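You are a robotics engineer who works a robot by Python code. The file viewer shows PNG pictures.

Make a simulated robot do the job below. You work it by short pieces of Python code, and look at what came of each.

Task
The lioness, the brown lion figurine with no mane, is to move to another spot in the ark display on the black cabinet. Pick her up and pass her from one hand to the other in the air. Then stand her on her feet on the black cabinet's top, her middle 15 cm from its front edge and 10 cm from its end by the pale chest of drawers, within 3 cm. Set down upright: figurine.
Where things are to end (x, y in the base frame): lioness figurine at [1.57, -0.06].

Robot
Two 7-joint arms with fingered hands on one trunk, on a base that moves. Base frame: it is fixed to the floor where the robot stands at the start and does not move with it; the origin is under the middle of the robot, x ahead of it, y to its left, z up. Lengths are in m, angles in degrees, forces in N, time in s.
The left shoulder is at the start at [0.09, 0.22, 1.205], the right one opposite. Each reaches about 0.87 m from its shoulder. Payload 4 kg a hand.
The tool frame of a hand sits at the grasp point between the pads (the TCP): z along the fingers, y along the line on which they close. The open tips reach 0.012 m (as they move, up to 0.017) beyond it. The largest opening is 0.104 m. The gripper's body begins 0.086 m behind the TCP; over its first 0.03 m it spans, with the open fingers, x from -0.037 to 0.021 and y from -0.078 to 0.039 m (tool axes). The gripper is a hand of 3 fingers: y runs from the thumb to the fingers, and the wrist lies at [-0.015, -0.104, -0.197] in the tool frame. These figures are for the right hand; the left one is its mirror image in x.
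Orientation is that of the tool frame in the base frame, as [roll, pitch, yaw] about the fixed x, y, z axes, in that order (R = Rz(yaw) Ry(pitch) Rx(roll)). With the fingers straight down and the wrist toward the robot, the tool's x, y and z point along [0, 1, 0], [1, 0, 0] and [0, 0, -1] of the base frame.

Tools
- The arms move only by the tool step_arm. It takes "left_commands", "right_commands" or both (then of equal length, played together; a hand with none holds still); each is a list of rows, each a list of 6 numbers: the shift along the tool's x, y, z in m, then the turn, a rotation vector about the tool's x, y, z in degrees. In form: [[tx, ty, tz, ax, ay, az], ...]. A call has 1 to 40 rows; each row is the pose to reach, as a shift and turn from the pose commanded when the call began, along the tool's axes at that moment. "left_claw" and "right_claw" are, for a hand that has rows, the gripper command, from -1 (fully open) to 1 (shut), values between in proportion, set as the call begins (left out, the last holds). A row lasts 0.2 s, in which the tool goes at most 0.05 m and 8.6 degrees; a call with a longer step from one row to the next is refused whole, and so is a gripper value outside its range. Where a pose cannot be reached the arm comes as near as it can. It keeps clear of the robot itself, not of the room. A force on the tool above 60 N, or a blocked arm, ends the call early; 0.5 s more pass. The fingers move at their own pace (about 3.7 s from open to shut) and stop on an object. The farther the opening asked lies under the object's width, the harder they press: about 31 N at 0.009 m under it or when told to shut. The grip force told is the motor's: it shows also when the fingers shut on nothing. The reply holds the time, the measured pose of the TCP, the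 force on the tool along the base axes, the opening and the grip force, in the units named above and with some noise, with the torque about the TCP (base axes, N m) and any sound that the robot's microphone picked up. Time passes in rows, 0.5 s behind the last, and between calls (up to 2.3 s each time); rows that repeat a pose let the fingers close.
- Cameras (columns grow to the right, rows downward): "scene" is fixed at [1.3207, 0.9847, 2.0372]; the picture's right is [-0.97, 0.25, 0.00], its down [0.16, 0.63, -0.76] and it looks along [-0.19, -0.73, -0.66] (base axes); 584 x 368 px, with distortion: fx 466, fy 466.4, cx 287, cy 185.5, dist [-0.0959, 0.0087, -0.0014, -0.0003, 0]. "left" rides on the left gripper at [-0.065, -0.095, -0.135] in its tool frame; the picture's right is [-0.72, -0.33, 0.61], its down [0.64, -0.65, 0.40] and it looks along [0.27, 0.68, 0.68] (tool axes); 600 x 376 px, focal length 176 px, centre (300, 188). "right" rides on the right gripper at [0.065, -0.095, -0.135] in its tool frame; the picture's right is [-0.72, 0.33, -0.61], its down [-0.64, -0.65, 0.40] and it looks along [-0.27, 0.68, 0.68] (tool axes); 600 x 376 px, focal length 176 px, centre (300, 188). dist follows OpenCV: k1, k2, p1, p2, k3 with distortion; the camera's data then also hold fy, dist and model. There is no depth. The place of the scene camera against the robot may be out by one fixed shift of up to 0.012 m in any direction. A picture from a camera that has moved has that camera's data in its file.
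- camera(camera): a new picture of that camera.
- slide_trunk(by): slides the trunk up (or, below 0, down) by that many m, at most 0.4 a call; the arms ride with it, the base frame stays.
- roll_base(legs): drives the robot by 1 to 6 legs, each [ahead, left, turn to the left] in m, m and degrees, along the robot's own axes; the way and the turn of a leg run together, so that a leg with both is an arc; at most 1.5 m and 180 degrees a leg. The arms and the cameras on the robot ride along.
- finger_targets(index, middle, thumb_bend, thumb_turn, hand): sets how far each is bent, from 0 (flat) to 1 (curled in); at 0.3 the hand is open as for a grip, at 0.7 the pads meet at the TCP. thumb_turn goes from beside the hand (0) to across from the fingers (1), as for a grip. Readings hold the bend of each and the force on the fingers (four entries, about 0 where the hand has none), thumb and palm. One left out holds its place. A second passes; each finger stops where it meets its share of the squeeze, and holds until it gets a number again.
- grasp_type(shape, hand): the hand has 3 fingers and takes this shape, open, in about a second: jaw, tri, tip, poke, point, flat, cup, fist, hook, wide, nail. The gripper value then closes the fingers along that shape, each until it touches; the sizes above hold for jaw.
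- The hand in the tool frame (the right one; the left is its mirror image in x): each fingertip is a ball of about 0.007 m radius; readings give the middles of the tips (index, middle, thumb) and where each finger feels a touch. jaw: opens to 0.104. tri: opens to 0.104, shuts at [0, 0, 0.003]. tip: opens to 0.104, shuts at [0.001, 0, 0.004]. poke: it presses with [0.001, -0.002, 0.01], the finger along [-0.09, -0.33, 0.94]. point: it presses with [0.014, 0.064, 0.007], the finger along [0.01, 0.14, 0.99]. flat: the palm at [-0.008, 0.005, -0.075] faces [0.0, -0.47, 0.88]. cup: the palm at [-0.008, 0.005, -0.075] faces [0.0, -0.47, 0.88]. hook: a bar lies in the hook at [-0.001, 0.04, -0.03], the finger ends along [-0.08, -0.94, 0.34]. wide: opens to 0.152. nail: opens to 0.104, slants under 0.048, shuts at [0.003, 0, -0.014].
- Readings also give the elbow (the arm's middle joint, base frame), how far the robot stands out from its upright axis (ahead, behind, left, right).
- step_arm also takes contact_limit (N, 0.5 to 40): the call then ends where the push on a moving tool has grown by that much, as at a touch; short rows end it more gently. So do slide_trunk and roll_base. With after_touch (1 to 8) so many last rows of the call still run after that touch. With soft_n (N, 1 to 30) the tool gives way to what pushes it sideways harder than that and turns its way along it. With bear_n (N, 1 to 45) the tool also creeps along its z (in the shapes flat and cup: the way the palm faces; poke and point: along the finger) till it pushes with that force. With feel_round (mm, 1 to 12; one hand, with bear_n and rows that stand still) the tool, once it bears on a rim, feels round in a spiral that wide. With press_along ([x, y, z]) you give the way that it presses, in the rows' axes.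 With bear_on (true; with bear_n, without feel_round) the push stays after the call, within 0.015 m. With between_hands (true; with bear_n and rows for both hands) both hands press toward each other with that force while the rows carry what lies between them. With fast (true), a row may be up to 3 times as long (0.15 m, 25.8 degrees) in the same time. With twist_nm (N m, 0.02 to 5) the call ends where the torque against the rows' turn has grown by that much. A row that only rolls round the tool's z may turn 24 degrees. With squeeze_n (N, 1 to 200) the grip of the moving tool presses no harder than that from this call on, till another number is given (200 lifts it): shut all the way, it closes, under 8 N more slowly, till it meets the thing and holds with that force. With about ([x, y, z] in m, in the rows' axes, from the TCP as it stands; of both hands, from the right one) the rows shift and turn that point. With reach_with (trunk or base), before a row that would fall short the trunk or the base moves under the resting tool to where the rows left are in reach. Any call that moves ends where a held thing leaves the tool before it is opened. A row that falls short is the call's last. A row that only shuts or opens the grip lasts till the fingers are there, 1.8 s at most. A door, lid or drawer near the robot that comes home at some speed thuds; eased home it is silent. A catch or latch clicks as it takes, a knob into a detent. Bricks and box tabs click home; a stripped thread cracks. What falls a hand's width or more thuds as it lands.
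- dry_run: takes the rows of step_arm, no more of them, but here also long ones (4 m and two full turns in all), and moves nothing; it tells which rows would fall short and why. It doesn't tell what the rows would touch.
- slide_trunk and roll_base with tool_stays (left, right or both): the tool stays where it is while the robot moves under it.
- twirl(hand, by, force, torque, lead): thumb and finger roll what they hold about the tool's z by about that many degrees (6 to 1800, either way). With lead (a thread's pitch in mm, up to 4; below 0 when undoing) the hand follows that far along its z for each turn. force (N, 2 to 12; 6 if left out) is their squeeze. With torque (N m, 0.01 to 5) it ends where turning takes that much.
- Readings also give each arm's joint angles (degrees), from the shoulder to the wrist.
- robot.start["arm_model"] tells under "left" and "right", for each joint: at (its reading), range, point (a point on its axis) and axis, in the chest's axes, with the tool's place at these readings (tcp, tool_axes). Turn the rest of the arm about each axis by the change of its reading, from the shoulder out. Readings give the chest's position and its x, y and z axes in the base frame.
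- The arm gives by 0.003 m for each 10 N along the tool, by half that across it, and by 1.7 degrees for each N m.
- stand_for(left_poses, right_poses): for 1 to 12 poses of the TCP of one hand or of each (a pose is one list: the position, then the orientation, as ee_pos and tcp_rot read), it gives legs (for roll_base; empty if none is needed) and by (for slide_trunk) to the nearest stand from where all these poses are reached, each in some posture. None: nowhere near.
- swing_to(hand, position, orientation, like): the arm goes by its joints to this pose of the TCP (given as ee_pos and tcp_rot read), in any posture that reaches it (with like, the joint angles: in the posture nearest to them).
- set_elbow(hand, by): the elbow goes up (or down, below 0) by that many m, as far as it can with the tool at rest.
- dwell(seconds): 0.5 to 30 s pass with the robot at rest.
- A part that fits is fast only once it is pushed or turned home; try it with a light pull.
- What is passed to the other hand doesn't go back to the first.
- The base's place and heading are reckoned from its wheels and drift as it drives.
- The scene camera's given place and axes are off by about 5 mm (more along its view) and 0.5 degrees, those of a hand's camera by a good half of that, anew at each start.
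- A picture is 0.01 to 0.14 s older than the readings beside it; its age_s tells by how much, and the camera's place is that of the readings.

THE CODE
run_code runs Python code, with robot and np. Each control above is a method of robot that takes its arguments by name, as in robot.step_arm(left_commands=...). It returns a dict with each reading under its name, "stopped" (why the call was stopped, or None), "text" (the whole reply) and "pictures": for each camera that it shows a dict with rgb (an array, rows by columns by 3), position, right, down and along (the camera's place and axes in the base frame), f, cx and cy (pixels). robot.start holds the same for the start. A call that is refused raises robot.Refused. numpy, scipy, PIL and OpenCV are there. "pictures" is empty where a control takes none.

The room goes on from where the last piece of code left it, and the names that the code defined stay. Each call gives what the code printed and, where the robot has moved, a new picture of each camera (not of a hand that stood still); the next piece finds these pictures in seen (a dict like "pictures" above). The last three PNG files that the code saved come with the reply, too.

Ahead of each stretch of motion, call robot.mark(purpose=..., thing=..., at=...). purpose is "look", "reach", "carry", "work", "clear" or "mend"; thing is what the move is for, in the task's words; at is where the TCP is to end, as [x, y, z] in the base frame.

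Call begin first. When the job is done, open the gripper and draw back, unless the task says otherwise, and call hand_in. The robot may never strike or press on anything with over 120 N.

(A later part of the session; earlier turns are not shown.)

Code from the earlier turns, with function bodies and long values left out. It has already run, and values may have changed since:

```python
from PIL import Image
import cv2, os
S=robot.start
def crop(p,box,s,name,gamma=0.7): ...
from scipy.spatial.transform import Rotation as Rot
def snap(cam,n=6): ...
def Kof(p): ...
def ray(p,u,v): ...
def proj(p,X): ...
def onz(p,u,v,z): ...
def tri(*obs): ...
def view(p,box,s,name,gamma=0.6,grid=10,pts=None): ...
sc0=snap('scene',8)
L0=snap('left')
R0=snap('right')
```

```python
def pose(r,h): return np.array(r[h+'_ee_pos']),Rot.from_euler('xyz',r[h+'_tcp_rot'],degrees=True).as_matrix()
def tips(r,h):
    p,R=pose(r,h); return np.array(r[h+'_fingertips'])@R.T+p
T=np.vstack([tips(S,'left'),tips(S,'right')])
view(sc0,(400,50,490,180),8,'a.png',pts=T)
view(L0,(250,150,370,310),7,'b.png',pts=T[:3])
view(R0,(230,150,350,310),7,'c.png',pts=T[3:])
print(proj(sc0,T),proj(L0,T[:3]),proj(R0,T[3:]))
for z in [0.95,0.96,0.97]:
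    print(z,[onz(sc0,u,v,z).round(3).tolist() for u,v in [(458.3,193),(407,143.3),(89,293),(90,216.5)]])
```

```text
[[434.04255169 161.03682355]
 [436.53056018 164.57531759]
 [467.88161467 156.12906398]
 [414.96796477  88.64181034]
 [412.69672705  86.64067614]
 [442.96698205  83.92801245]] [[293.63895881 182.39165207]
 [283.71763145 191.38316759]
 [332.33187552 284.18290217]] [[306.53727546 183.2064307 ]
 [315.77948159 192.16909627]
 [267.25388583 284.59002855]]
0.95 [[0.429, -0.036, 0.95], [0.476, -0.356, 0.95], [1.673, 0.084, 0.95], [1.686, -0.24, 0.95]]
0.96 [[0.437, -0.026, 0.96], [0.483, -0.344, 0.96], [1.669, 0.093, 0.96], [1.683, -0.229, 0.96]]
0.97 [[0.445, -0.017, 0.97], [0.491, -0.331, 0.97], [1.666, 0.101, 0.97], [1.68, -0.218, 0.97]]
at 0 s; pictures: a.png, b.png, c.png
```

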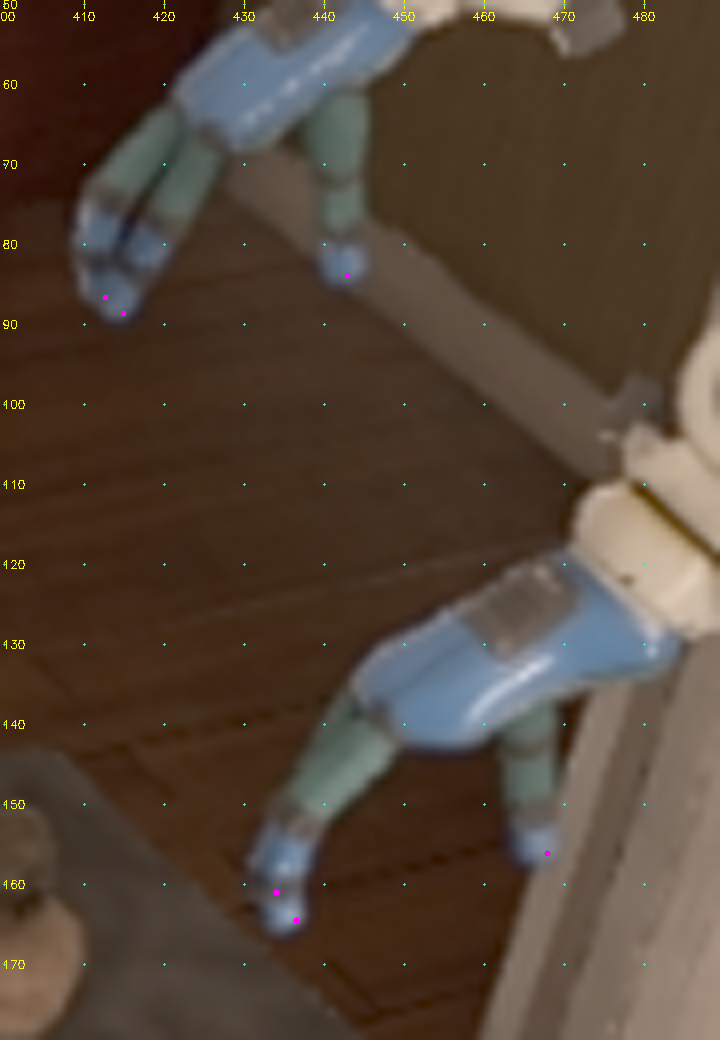

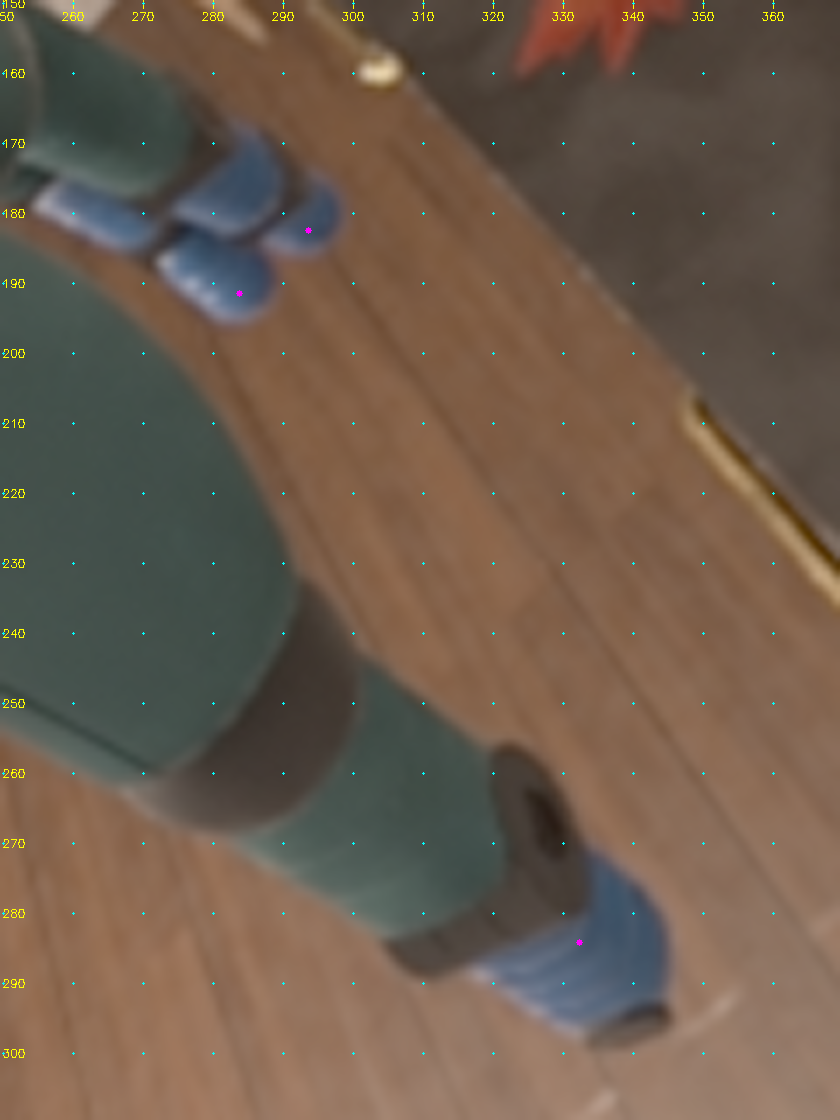

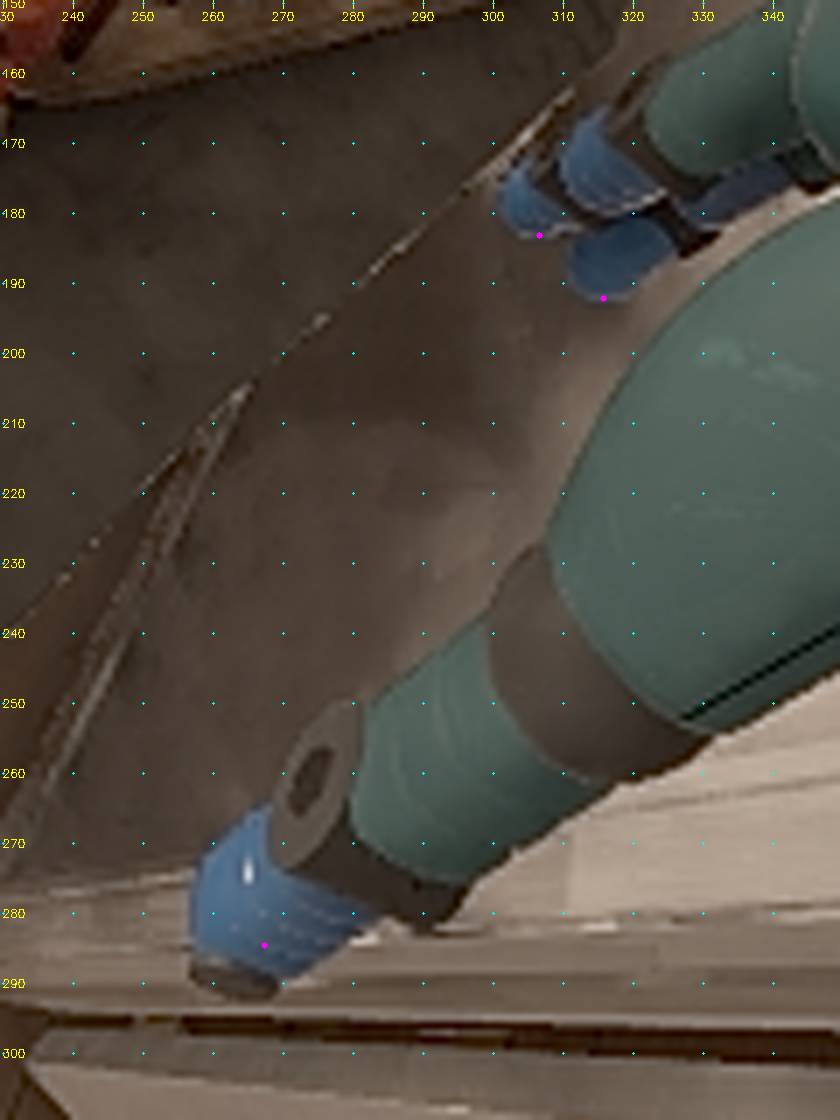

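```python
view(sc0,(280,140,470,250),8,'a.png')
view(L0,(280,60,420,175),11,'b.png')
view(R0,(190,50,300,145),12,'c.png')
```

```text
at 0 s; pictures: a.png, b.png, c.png
```

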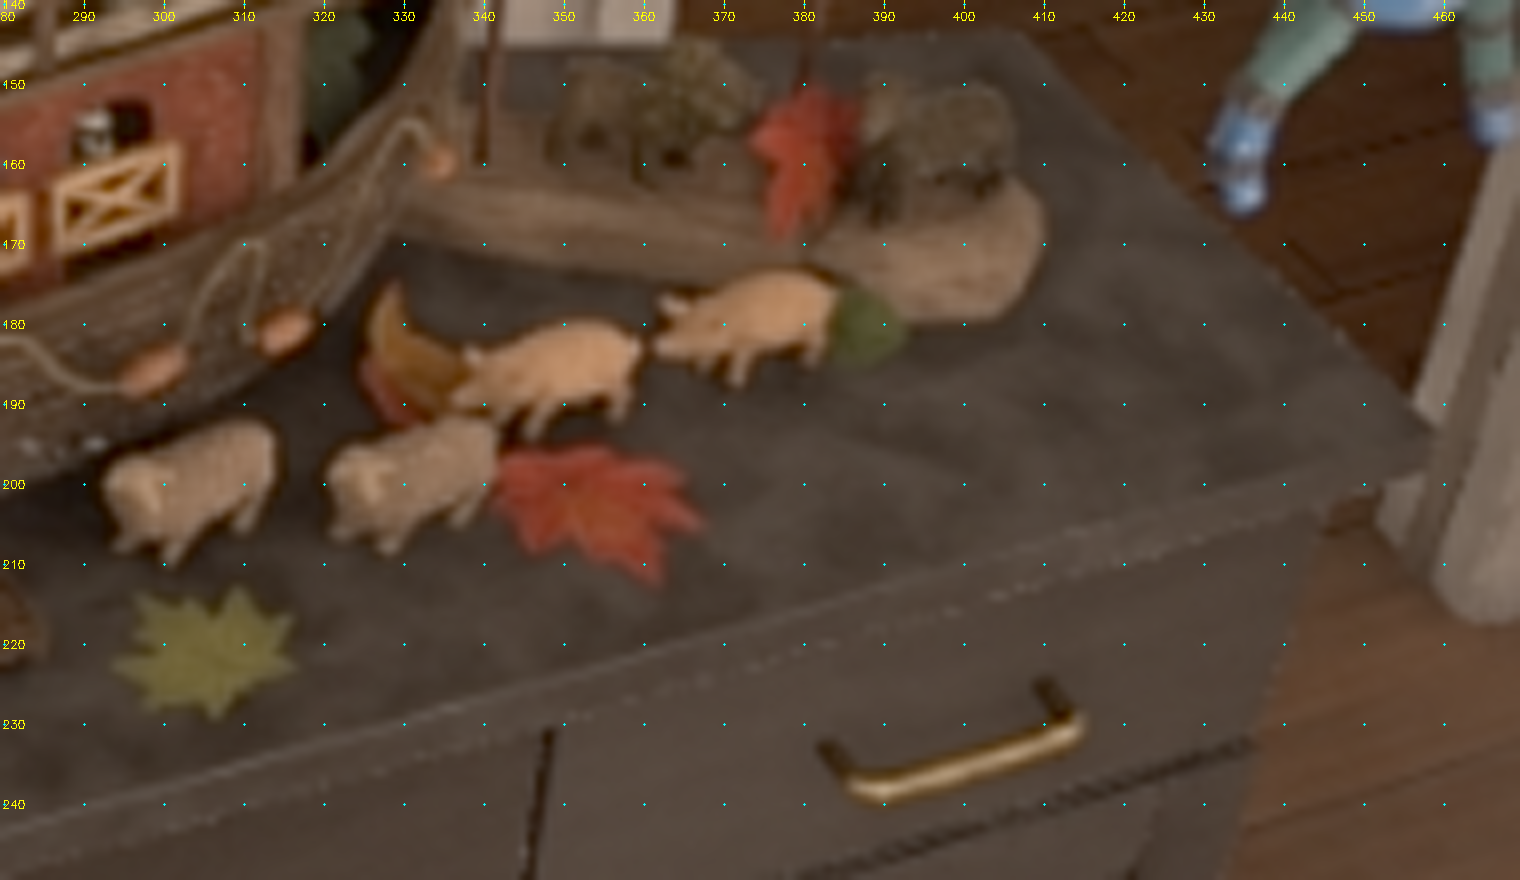

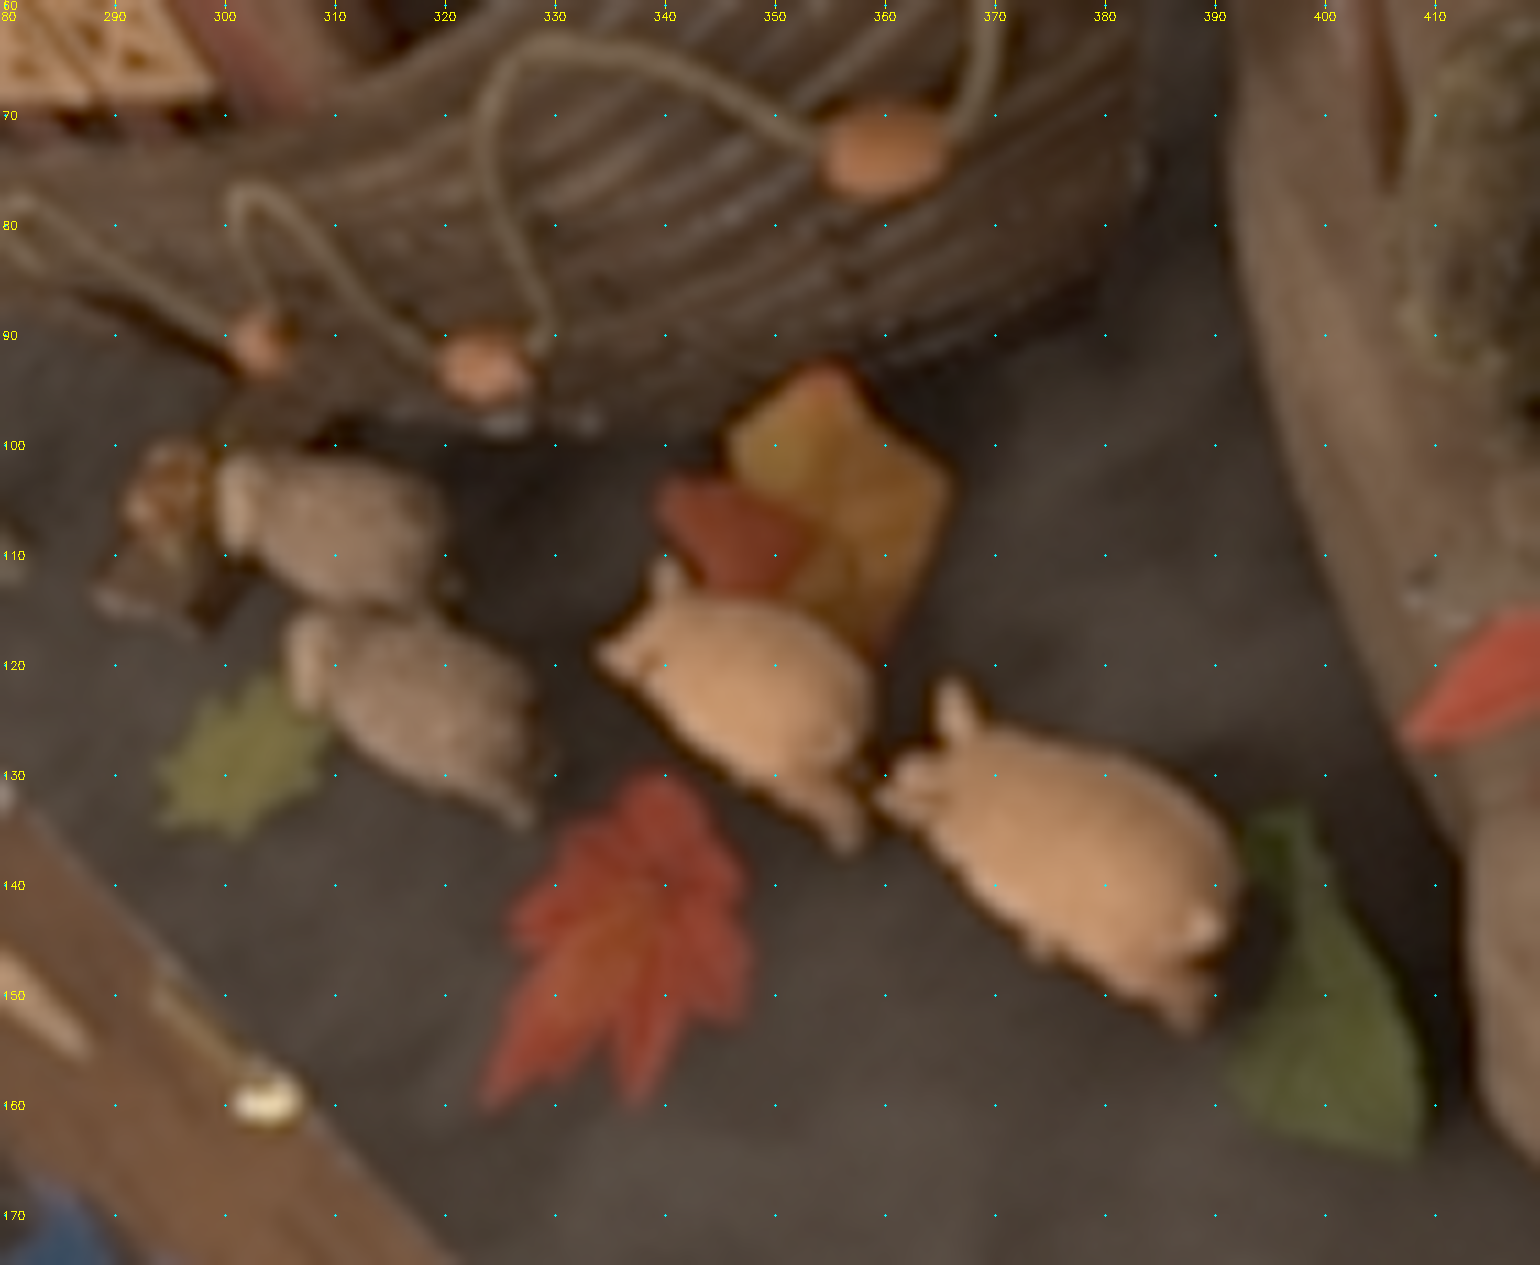

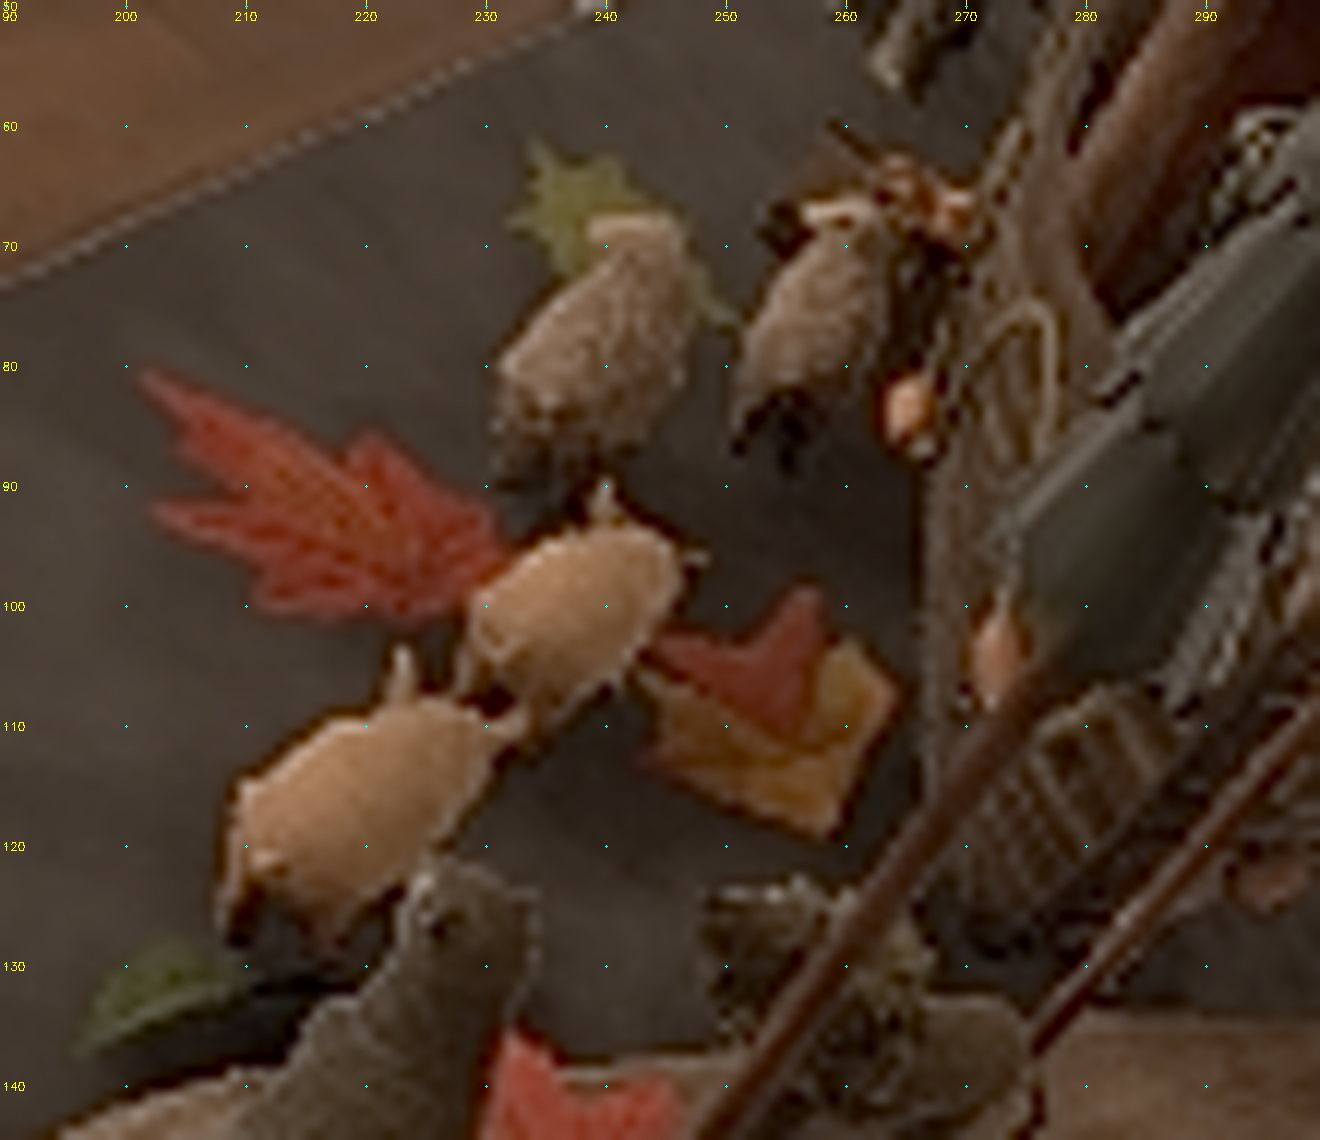

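```python
from scipy.optimize import least_squares
def corr(p,c):
    q=dict(p); M=np.stack([p['right'],p['down'],p['along']],1); U,_,V=np.linalg.svd(M); M=U@V
    M2=M@Rot.from_rotvec(c[3:6]).as_matrix()
    q['position']=np.array(p['position'])+M@c[:3]; q['right'],q['down'],q['along']=M2.T
    return q
feats={'tipA':{'s':(361.5,212.5),'l':(323.5,160.5),'r':(201,80)},
'tipB':{'s':(367.7,205.3),'l':(337.3,160.3),'r':(202,92.2)},
'b1':{'s':(334.5,159.7),'l':(360,73.4),'r':(272.7,104)},
'b2':{'s':(315.3,181),'l':(323.7,93),'r':(265.2,83.5)},
'b3':{'s':(298.7,185.7),'l':(303,90.7)},
'tail':{'l':(389,144),'r':(212,122)},
'ear':{'l':(366,121.3),'r':(233.5,109),'s':(362,176.5)},
'pf':{'s':(381.2,185.3),'l':(387.7,153.3),'r':(209,128.3)},
'pf2':{'s':(357,192.3),'l':(356.7,137.3)},
'ol':{'l':(366.3,103.5),'r':(258.3,119.3),'s':(329,174.5)},
'c1':{'s':(458.5,193.8),'l':(456,318),'r':(25.5,150.5)},
'c2':{'s':(407,143.3),'r':(230,240.3)},
'c3':{'l':(424,20),'r':(317,157)},
}
cams={'s':sc0,'l':L0,'r':R0}
known=[('s',T[1],(434.7,163.6)),('s',T[2],(466.3,154.9)),('s',T[3],(414.2,87)),('s',T[5],(442.5,82.4)),
('l',T[0],(292.7,180)),('l',T[1],(282.8,189.5)),('l',T[2],(333,284.5)),('r',T[3],(306.5,178)),('r',T[4],(316,186.7)),('r',T[5],(268,278.5))]
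names=list(feats)
X0=np.array([tri(*[(cams[k],*uv) for k,uv in feats[n].items()])[0] for n in names])
def res(x):
    C={k:corr(cams[k],x[6*i:6*i+6]) for i,k in enumerate('slr')}
    X=x[19:].reshape(-1,3); r=[]
    for n,Xi in zip(names,X):
        for k,uv in feats[n].items(): r+=list((proj(C[k],Xi)[0]-uv)/0.6)
        if n in('c1','c2','c3','pf','pf2'): r.append((Xi[2]-x[18])/0.0015)
    for k,Xi,uv in known: r+=list((proj(C[k],Xi)[0]-uv)/(0.8 if k=='s' else 1.5))
    r+=list(x[0:3]/0.008)+list(x[3:6]/np.radians(.5))
    for i in(6,12): r+=list(x[i:i+3]/0.003)+list(x[i+3:i+6]/np.radians(.35))
    return np.array(r)
sol=least_squares(res,np.r_[np.zeros(18),0.96,X0.ravel()],loss='soft_l1',x_scale=0.01)
x=sol.x; CC={k:x[6*i:6*i+6] for i,k in enumerate(['scene','left','right'])}
for k in CC: print(k,CC[k][:3].round(4),np.degrees(CC[k][3:]).round(2))
print('top',x[18],sol.cost); 
for n,Xi in zip(names,x[19:].reshape(-1,3)): print(n,Xi.round(4))
print(np.abs(res(x)).round(1))
sc=corr(sc0,CC['scene']);Lc=corr(L0,CC['left']);Rc=corr(R0,CC['right'])
ZT=x[18]
print([onz(sc,u,v,ZT).round(3).tolist() for u,v in [(458.3,193),(407,143.3),(89,293),(90,216.5)]])
```

```text
scene [0.0044 0.0017 0.0009] [-0.27  0.07 -0.6 ]
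left [0.0003 0.0026 0.005 ] [0.07 0.06 0.04]
right [-0.0004  0.0048  0.0007] [-0.24  0.01  0.08]
top 0.9500715208091943 22.849547025965453
tipA [ 0.7956 -0.0184  0.9524]
tipB [ 0.7629 -0.0475  0.9505]
b1 [ 0.8341 -0.2078  1.0391]
b2 [ 0.9248 -0.1379  1.0187]
b3 [ 0.9913 -0.1053  1.0374]
tail [ 0.6731 -0.1404  0.9829]
ear [ 0.75   -0.1462  0.9958]
pf [ 0.6807 -0.1345  0.95  ]
pf2 [ 0.7763 -0.1181  0.9511]
ol [ 0.8475 -0.1973  0.9528]
c1 [ 0.4216 -0.0305  0.9496]
c2 [ 0.4763 -0.3479  0.9501]
c3 [ 0.9374 -0.4452  0.9497]
[ 0.4  0.1  0.5  0.1  0.2  0.4  0.1  0.3  0.4  0.4  0.4  0.3  0.1  0.5
  0.6  0.1  0.   0.9  0.3  0.6  0.   0.5  0.   0.   0.   0.1  0.   0.1
  0.   0.1  0.1  0.1  0.2  0.5  0.8  0.1  0.3  0.2  1.9  0.1  1.2  0.1
  0.7  1.5  0.   0.7  0.2  0.4  0.5  0.7  0.4  0.5  1.   0.3  1.9 10.5
  0.6  1.7  0.3  0.1  0.   0.3  0.3  0.8  0.4  0.4  0.1  0.   0.2  0.2
  0.2  0.8  0.3  0.2  0.3  0.   0.5  0.2  0.3  0.1  0.5  0.2  0.2  0.1
  0.   0.   0.   0.2  0.3  0.1  0.6  0.1  0.4  0.6  0.2  0.1  0.5  0.1
  1.2  0.1  0.9  1.7  0.2  0.2  0.1  0.1  1.6  0.2  0.7  0.   0.2]
[[0.425, -0.03, 0.95], [0.475, -0.346, 0.95], [1.662, 0.104, 0.95], [1.677, -0.215, 0.95]]
at 0 s; pictures: none, as the robot has not moved
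```

```python
import matplotlib; matplotlib.use('Agg'); import matplotlib.pyplot as plt
```

```text
Traceback (most recent call last):
  File "code8", line 2, in <module>
    import matplotlib; matplotlib.use('Agg'); import matplotlib.pyplot as plt
    ^^^^^^^^^^^^^^^^^
ModuleNotFoundError: No module named 'matplotlib'
at 0 s; pictures: none, as the robot has not moved
```

```python
polyL=np.array([(415.5,105),(417,100),(422,97.5),(428,96),(432,99),(438,104),(445,108),(455,111),(470,114.5),(482,118),(486,122),(488,130),(490.5,138),(490,146),(487,150),(484,152),(480,155),(473,154),(467,151),(464,146),(460,142),(456,139),(449,138.5),(442,135),(441.5,139),(436,141.5),(431,139.5),(428.5,131),(427,122),(425,115),(419,112),(416,109)])
polyR=np.array([(224,123),(227,121.3),(231,123.5),(234,124),(234.5,128),(233,134),(230.5,139),(229,145),(227,150),(222,155),(217,160),(214,162),(213,166),(209.5,166),(208.5,162),(206,165),(203.5,167),(199.7,166),(200,159),(200.5,152),(203,147),(208,143.5),(212,139),(215,134.5),(220,132),(222.5,128)])
polyS=np.array([(387.5,150),(390,148.5),(393,149.5),(396,150.5),(402,149.5),(405,151.5),(406.5,156),(405.5,162),(402,164.5),(399,162.5),(394,163),(392.5,167),(388.5,167.5),(386,163),(386.5,156)])
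def inmask(p,poly,X,dil=0.5):
    s=8;m=np.zeros((376*s,600*s),np.uint8);cv2.fillPoly(m,[np.round(poly*s).astype(np.int32)],1)
    if dil: m=cv2.dilate(m,np.ones((int(2*dil*s)+1,)*2,np.uint8))
    uv=np.round(proj(p,X)*s).astype(int); ok=(uv[:,0]>=0)&(uv[:,0]<600*s)&(uv[:,1]>=0)&(uv[:,1]<376*s)
    r=np.zeros(len(X),bool); r[ok]=m[uv[ok,1],uv[ok,0]]>0; return r
g=np.stack(np.meshgrid(np.arange(.52,.68,.002),np.arange(-.26,-.14,.002),np.arange(.96,1.09,.002),indexing='ij'),-1).reshape(-1,3)
ok=inmask(Lc,polyL,g)&inmask(Rc,polyR,g)&inmask(sc,polyS,g)
V=g[ok]; print(len(V),V.min(0),V.max(0))
for xx in np.arange(.544,.66,.006):
    s=V[np.abs(V[:,0]-xx)<.001]
    if len(s): print(round(xx,3),'y',s[:,1].min().round(3),s[:,1].max().round(3),'z',s[:,2].min().round(3),s[:,2].max().round(3))
print('L ear',tri((Lc,428.5,106),(Rc,225,125)))
print('R ear',tri((Lc,428,97),(Rc,234,124.5)))
print('hind foot L',tri((sc,402,163.5),(Lc,472,152),(Rc,202,166)))
print('front foot L',tri((sc,390,167),(Lc,436,139)))
print('slab corner',tri((Lc,506,156),(Rc,203,182)))
# tree trunk: line from planes
def plane(p,a,b):
    o,r1=ray(p,*a);_,r2=ray(p,*b);n=np.cross(r1,r2);n/=np.linalg.norm(n);return n,n@o
pl=[plane(Lc,(449.5,5),(451.3,88)),plane(Rc,(239.5,157),(274,107)),plane(sc,(380.5,148),(385,122))]
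for z in [0.98,1.05,1.15,1.25,1.35]:
    A=np.array([n[:2] for n,d in pl]);b=np.array([d-n[2]*z for n,d in pl]);s=np.linalg.lstsq(A,b,rcond=None);print(z,s[0].round(4),(A@s[0]-b).round(4))
view(sc,(320,50,420,170),10,'a.png'); view(Rc,(260,0,400,130),9,'b.png')
```

```text
20163 [ 0.554 -0.222  0.96 ] [ 0.648 -0.178  1.064]
0.556 y -0.21 -0.198 z 0.984 1.014
0.562 y -0.216 -0.19 z 0.972 1.028
0.568 y -0.22 -0.186 z 0.968 1.036
0.574 y -0.22 -0.184 z 0.972 1.042
0.58 y -0.222 -0.186 z 0.97 1.048
0.586 y -0.22 -0.184 z 0.97 1.052
0.592 y -0.22 -0.184 z 0.974 1.054
0.598 y -0.22 -0.182 z 0.96 1.052
0.604 y -0.22 -0.18 z 0.964 1.054
0.61 y -0.218 -0.178 z 0.962 1.054
0.616 y -0.218 -0.178 z 0.96 1.058
0.622 y -0.216 -0.182 z 0.964 1.062
0.628 y -0.214 -0.182 z 0.974 1.064
0.634 y -0.21 -0.18 z 0.984 1.062
0.64 y -0.204 -0.182 z 0.994 1.06
0.646 y -0.194 -0.186 z 1.028 1.054
L ear (array([ 0.6218, -0.1875,  1.0584]), [[0.2, 0.3], [0.2, -0.2]])
R ear (array([ 0.6347, -0.1976,  1.0614]), [[-0.5, -0.8], [-0.5, 0.4]])
hind foot L (array([ 0.568 , -0.2019,  0.974 ]), [[0.1, 0.4], [2.7, 0.6], [1.1, -1.2]])
front foot L (array([ 0.6221, -0.191 ,  0.9783]), [[0.0, 0.0], [0.0, -0.0]])
slab corner (array([ 0.5454, -0.2253,  0.9557]), [[0.2, 0.3], [0.2, -0.1]])
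0.98 [ 0.6462 -0.2425] [-0.0004 -0.0005 -0.0004]
1.05 [ 0.6457 -0.2422] [0.0001 0.0001 0.0001]
1.15 [ 0.6449 -0.2417] [0.0008 0.001  0.0008]
1.25 [ 0.6442 -0.2412] [0.0015 0.0019 0.0015]
1.35 [ 0.6434 -0.2408] [0.0023 0.0028 0.0022]
at 0 s; pictures: a.png, b.png
```

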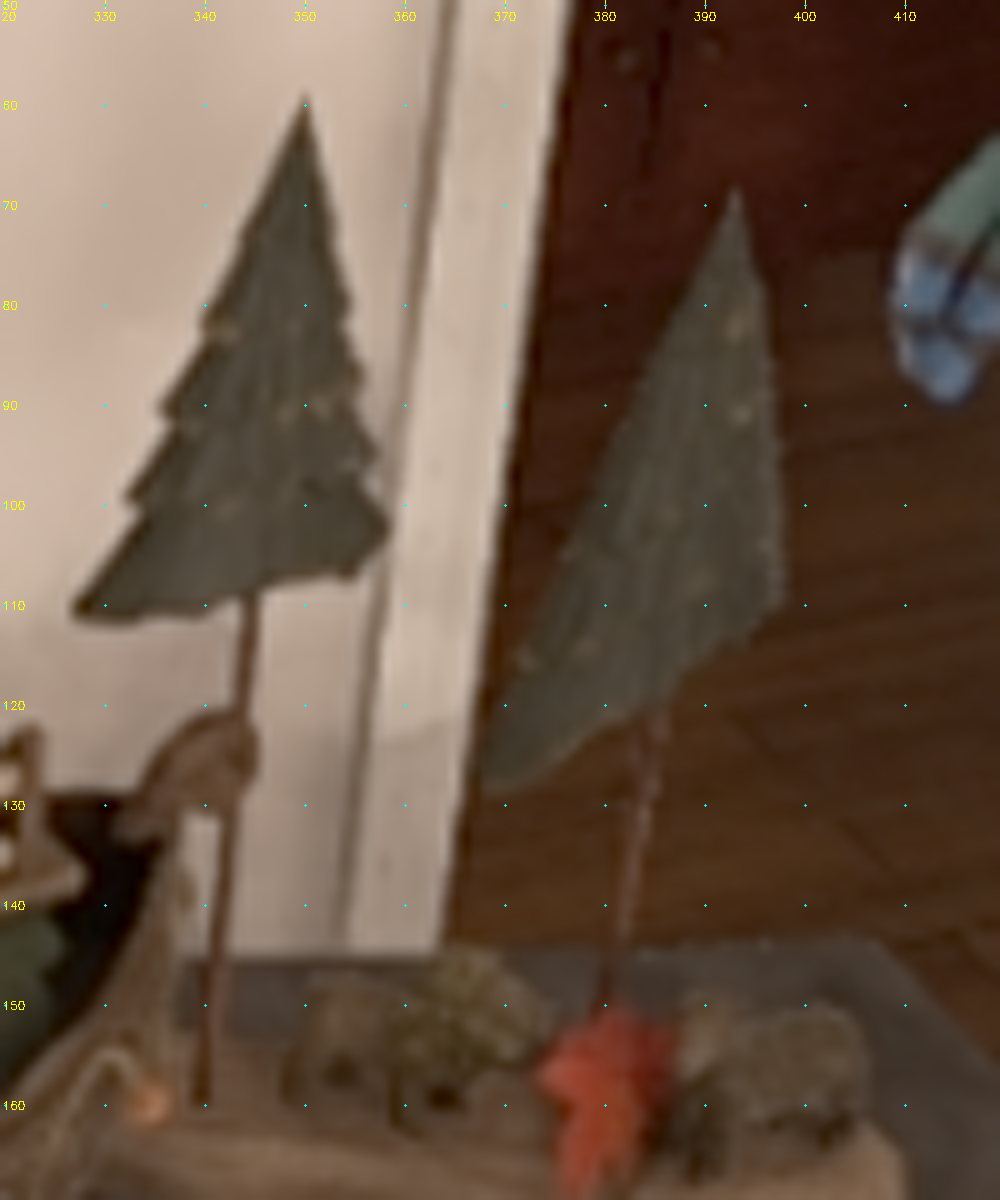

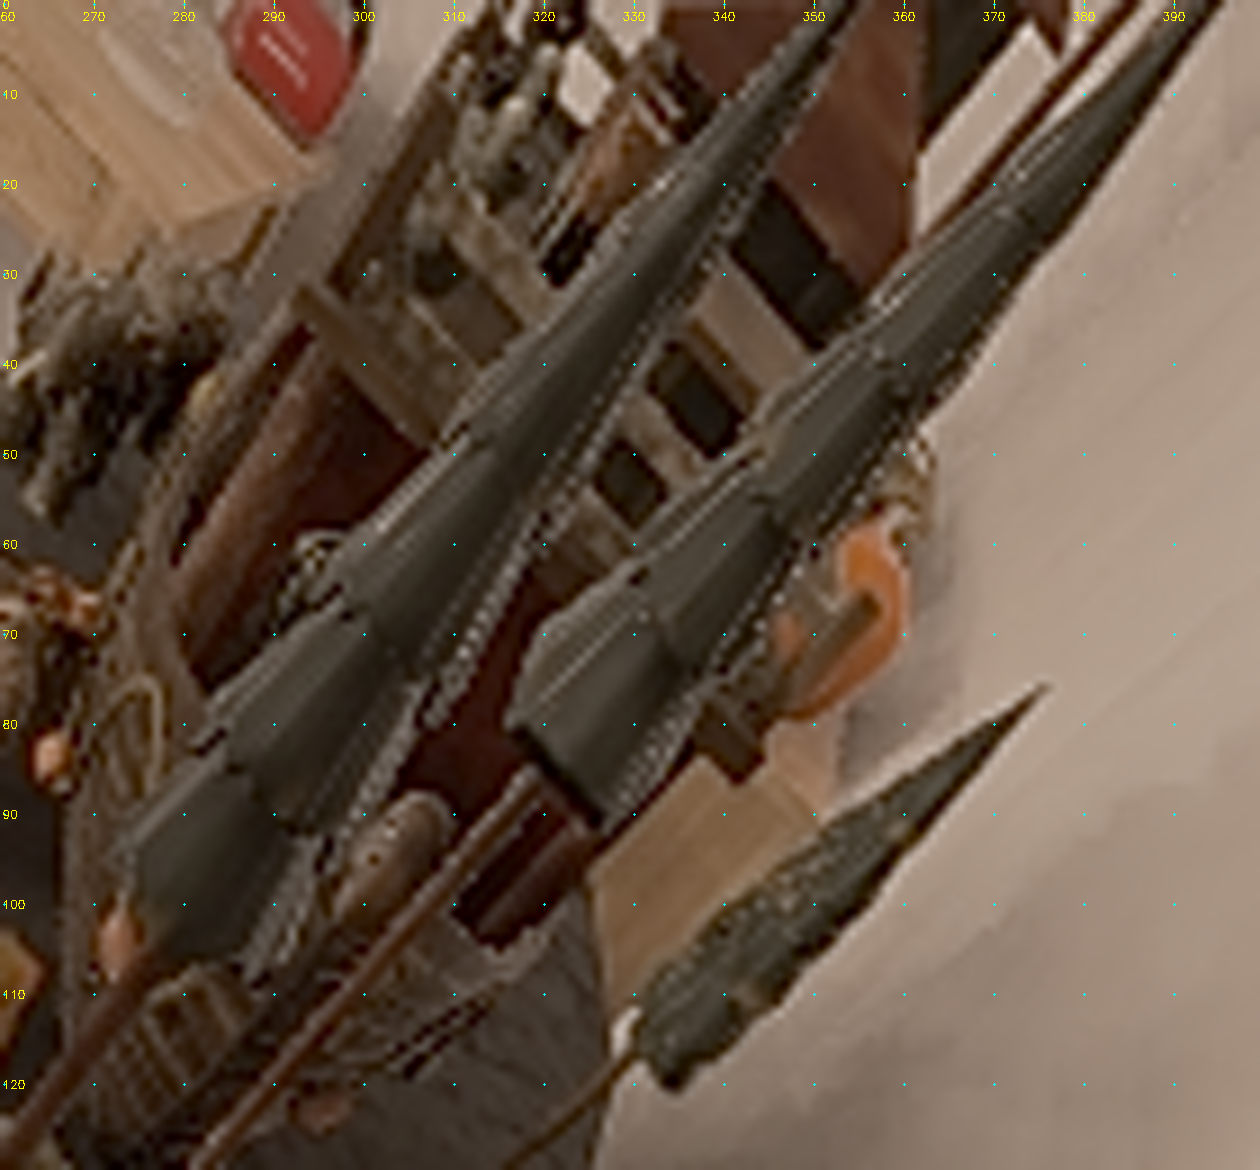

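```python
print('door frame base R',onz(Rc,222,285,0),onz(Rc,235,302,0),onz(Rc,300,375,0))
print('scene: door jamb base',onz(sc,465,217,0),onz(sc,452,205,0),onz(sc,515,203,0), onz(sc,575,255,0))
print('wheels',[onz(sc,u,v,0.05).round(3).tolist() for u,v in [(428,295),(468,358),(555,338),(463,268)]])
print('cab bottom',onz(sc,406,329,0),onz(Rc,120,247,0),onz(Rc,176,270,0))
print('chest floor',onz(sc,93,325,0),onz(sc,96,367,0),onz(sc,112,320,0))
print('L chest foot',onz(Lc,288,155,0),'wall base',onz(Lc,265,153,0),onz(Lc,281,135,0),onz(Lc,203,250,0),onz(Lc,205,370,0),'bin',onz(Lc,222,345,0))
print('R wall base',onz(Rc,185,0,0),onz(Rc,238,50,0))
for z in [0.8,0.9,1.0,1.1,1.2]:
    print(z,[onz(sc,u,v,z).round(3).tolist() for u,v in [(26,181),(21,276),(66,367)]])
print('chest corner',tri((sc,21,276),(Lc,241,116)))
for z in [1.1,1.13,1.15,1.17]:
    print('crown',z,[onz(sc,u,v,z).round(3).tolist() for u,v in [(367.5,128),(398,109),(385,120)]], [onz(Rc,u,v,z).round(3).tolist() for u,v in [(274,100),(279,108),(289,110)]])
print('bow',tri((sc,151,185),(Lc,243,58)))
# rectified floor map from left cam and top map from scene
def rect(p,z,xr,yr,res,name,gamma=.6):
    xs=np.arange(xr[0],xr[1],res);ys=np.arange(yr[1],yr[0],-res)
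    G=np.stack(np.meshgrid(xs,ys),-1);G=np.concatenate([G,np.full(G.shape[:2]+(1,),z)],-1).reshape(-1,3)
    uv=proj(p,G).astype(np.float32); uv[(G-p['position'])@p['along']<0.02]=-10
    uv=uv.reshape(len(ys),len(xs),2)
    im=cv2.remap(p['rgb'].astype(np.float32),uv[...,0],uv[...,1],cv2.INTER_CUBIC)
    im=((im/255).clip(0,1)**gamma*255).astype(np.uint8).copy()
    st=0.5 if xr[1]-xr[0]>2 else 0.1
    for a in np.arange(np.ceil(xr[0]/st)*st,xr[1],st):
        for b in np.arange(np.ceil(yr[0]/st)*st,yr[1],st):
            c=(int((a-xr[0])/res),int((yr[1]-b)/res));cv2.circle(im,c,2,(0,255,255),-1);cv2.putText(im,'%.1f,%.1f'%(a,b),c,0,.35,(255,255,0),1)
    Image.fromarray(im).save(name)
rect(Lc,0,(-.5,3.5),(-1,2.5),.004,'a.png');rect(Rc,0,(-.5,3.5),(-1.5,2),.004,'b.png');rect(sc,.95,(.3,2.0),(-.6,.4),.0012,'c.png')
```

```text
door frame base R [ 0.54267202 -0.63059494  0.        ] [ 0.49835337 -0.76473046  0.        ] [ 0.32180663 -1.4344041   0.        ]
scene: door jamb base [-0.28257165 -0.70613538  0.        ] [-0.25622137 -0.82510867  0.        ] [-0.67912787 -0.73846463  0.        ] [-0.77282954 -0.25251424  0.        ]
wheels [[0.245, -0.2, 0.05], [0.223, 0.176, 0.05], [-0.254, 0.203, 0.05], [-0.026, -0.312, 0.05]]
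cab bottom [ 0.41881287 -0.07038018  0.        ] [ 0.46198619 -0.04807364  0.        ] [ 0.49329665 -0.34584076  0.        ]
chest floor [ 1.93523024 -0.46072496  0.        ] [ 1.91247504 -0.22313559  0.        ] [ 1.84073326 -0.4699378   0.        ]
L chest foot [2.32657921 0.39819829 0.        ] wall base [2.79366282 0.71012024 0.        ] [2.82050724 0.34721205 0.        ] [ 2.11814152e+00  2.30798637e+00 -2.22044605e-16] [0.74890816 2.16219529 0.        ] bin [0.85057351 1.88741726 0.        ]
R wall base [2.7558694 1.5324319 0.       ] [2.84194492 0.83120401 0.        ]
0.8 [[2.008, -0.66, 0.8], [1.945, -0.14, 0.8], [1.764, 0.234, 0.8]]
0.9 [[1.952, -0.527, 0.9], [1.894, -0.049, 0.9], [1.728, 0.295, 0.9]]
1.0 [[1.896, -0.394, 1.0], [1.843, 0.043, 1.0], [1.691, 0.356, 1.0]]
1.1 [[1.84, -0.261, 1.1], [1.792, 0.134, 1.1], [1.655, 0.417, 1.1]]
1.2 [[1.784, -0.127, 1.2], [1.741, 0.225, 1.2], [1.619, 0.478, 1.2]]
chest corner (array([1.7649, 0.1784, 0.9913]), [[23.3, 36.9], [-4.6, -18.6]])
crown 1.1 [[0.69, -0.28, 1.1], [0.528, -0.373, 1.1], [0.608, -0.314, 1.1]] [[0.755, -0.216, 1.1], [0.745, -0.238, 1.1], [0.773, -0.257, 1.1]]
crown 1.13 [[0.71, -0.239, 1.13], [0.554, -0.33, 1.13], [0.63, -0.272, 1.13]] [[0.704, -0.224, 1.13], [0.696, -0.243, 1.13], [0.72, -0.26, 1.13]]
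crown 1.15 [[0.724, -0.212, 1.15], [0.57, -0.301, 1.15], [0.646, -0.245, 1.15]] [[0.67, -0.23, 1.15], [0.663, -0.247, 1.15], [0.685, -0.262, 1.15]]
crown 1.17 [[0.737, -0.185, 1.17], [0.587, -0.272, 1.17], [0.661, -0.217, 1.17]] [[0.637, -0.235, 1.17], [0.63, -0.25, 1.17], [0.65, -0.264, 1.17]]
bow (array([ 1.437 , -0.0445,  1.1569]), [[2.2, 7.3], [-1.3, -6.1]])
at 0 s; pictures: a.png, b.png, c.png
```

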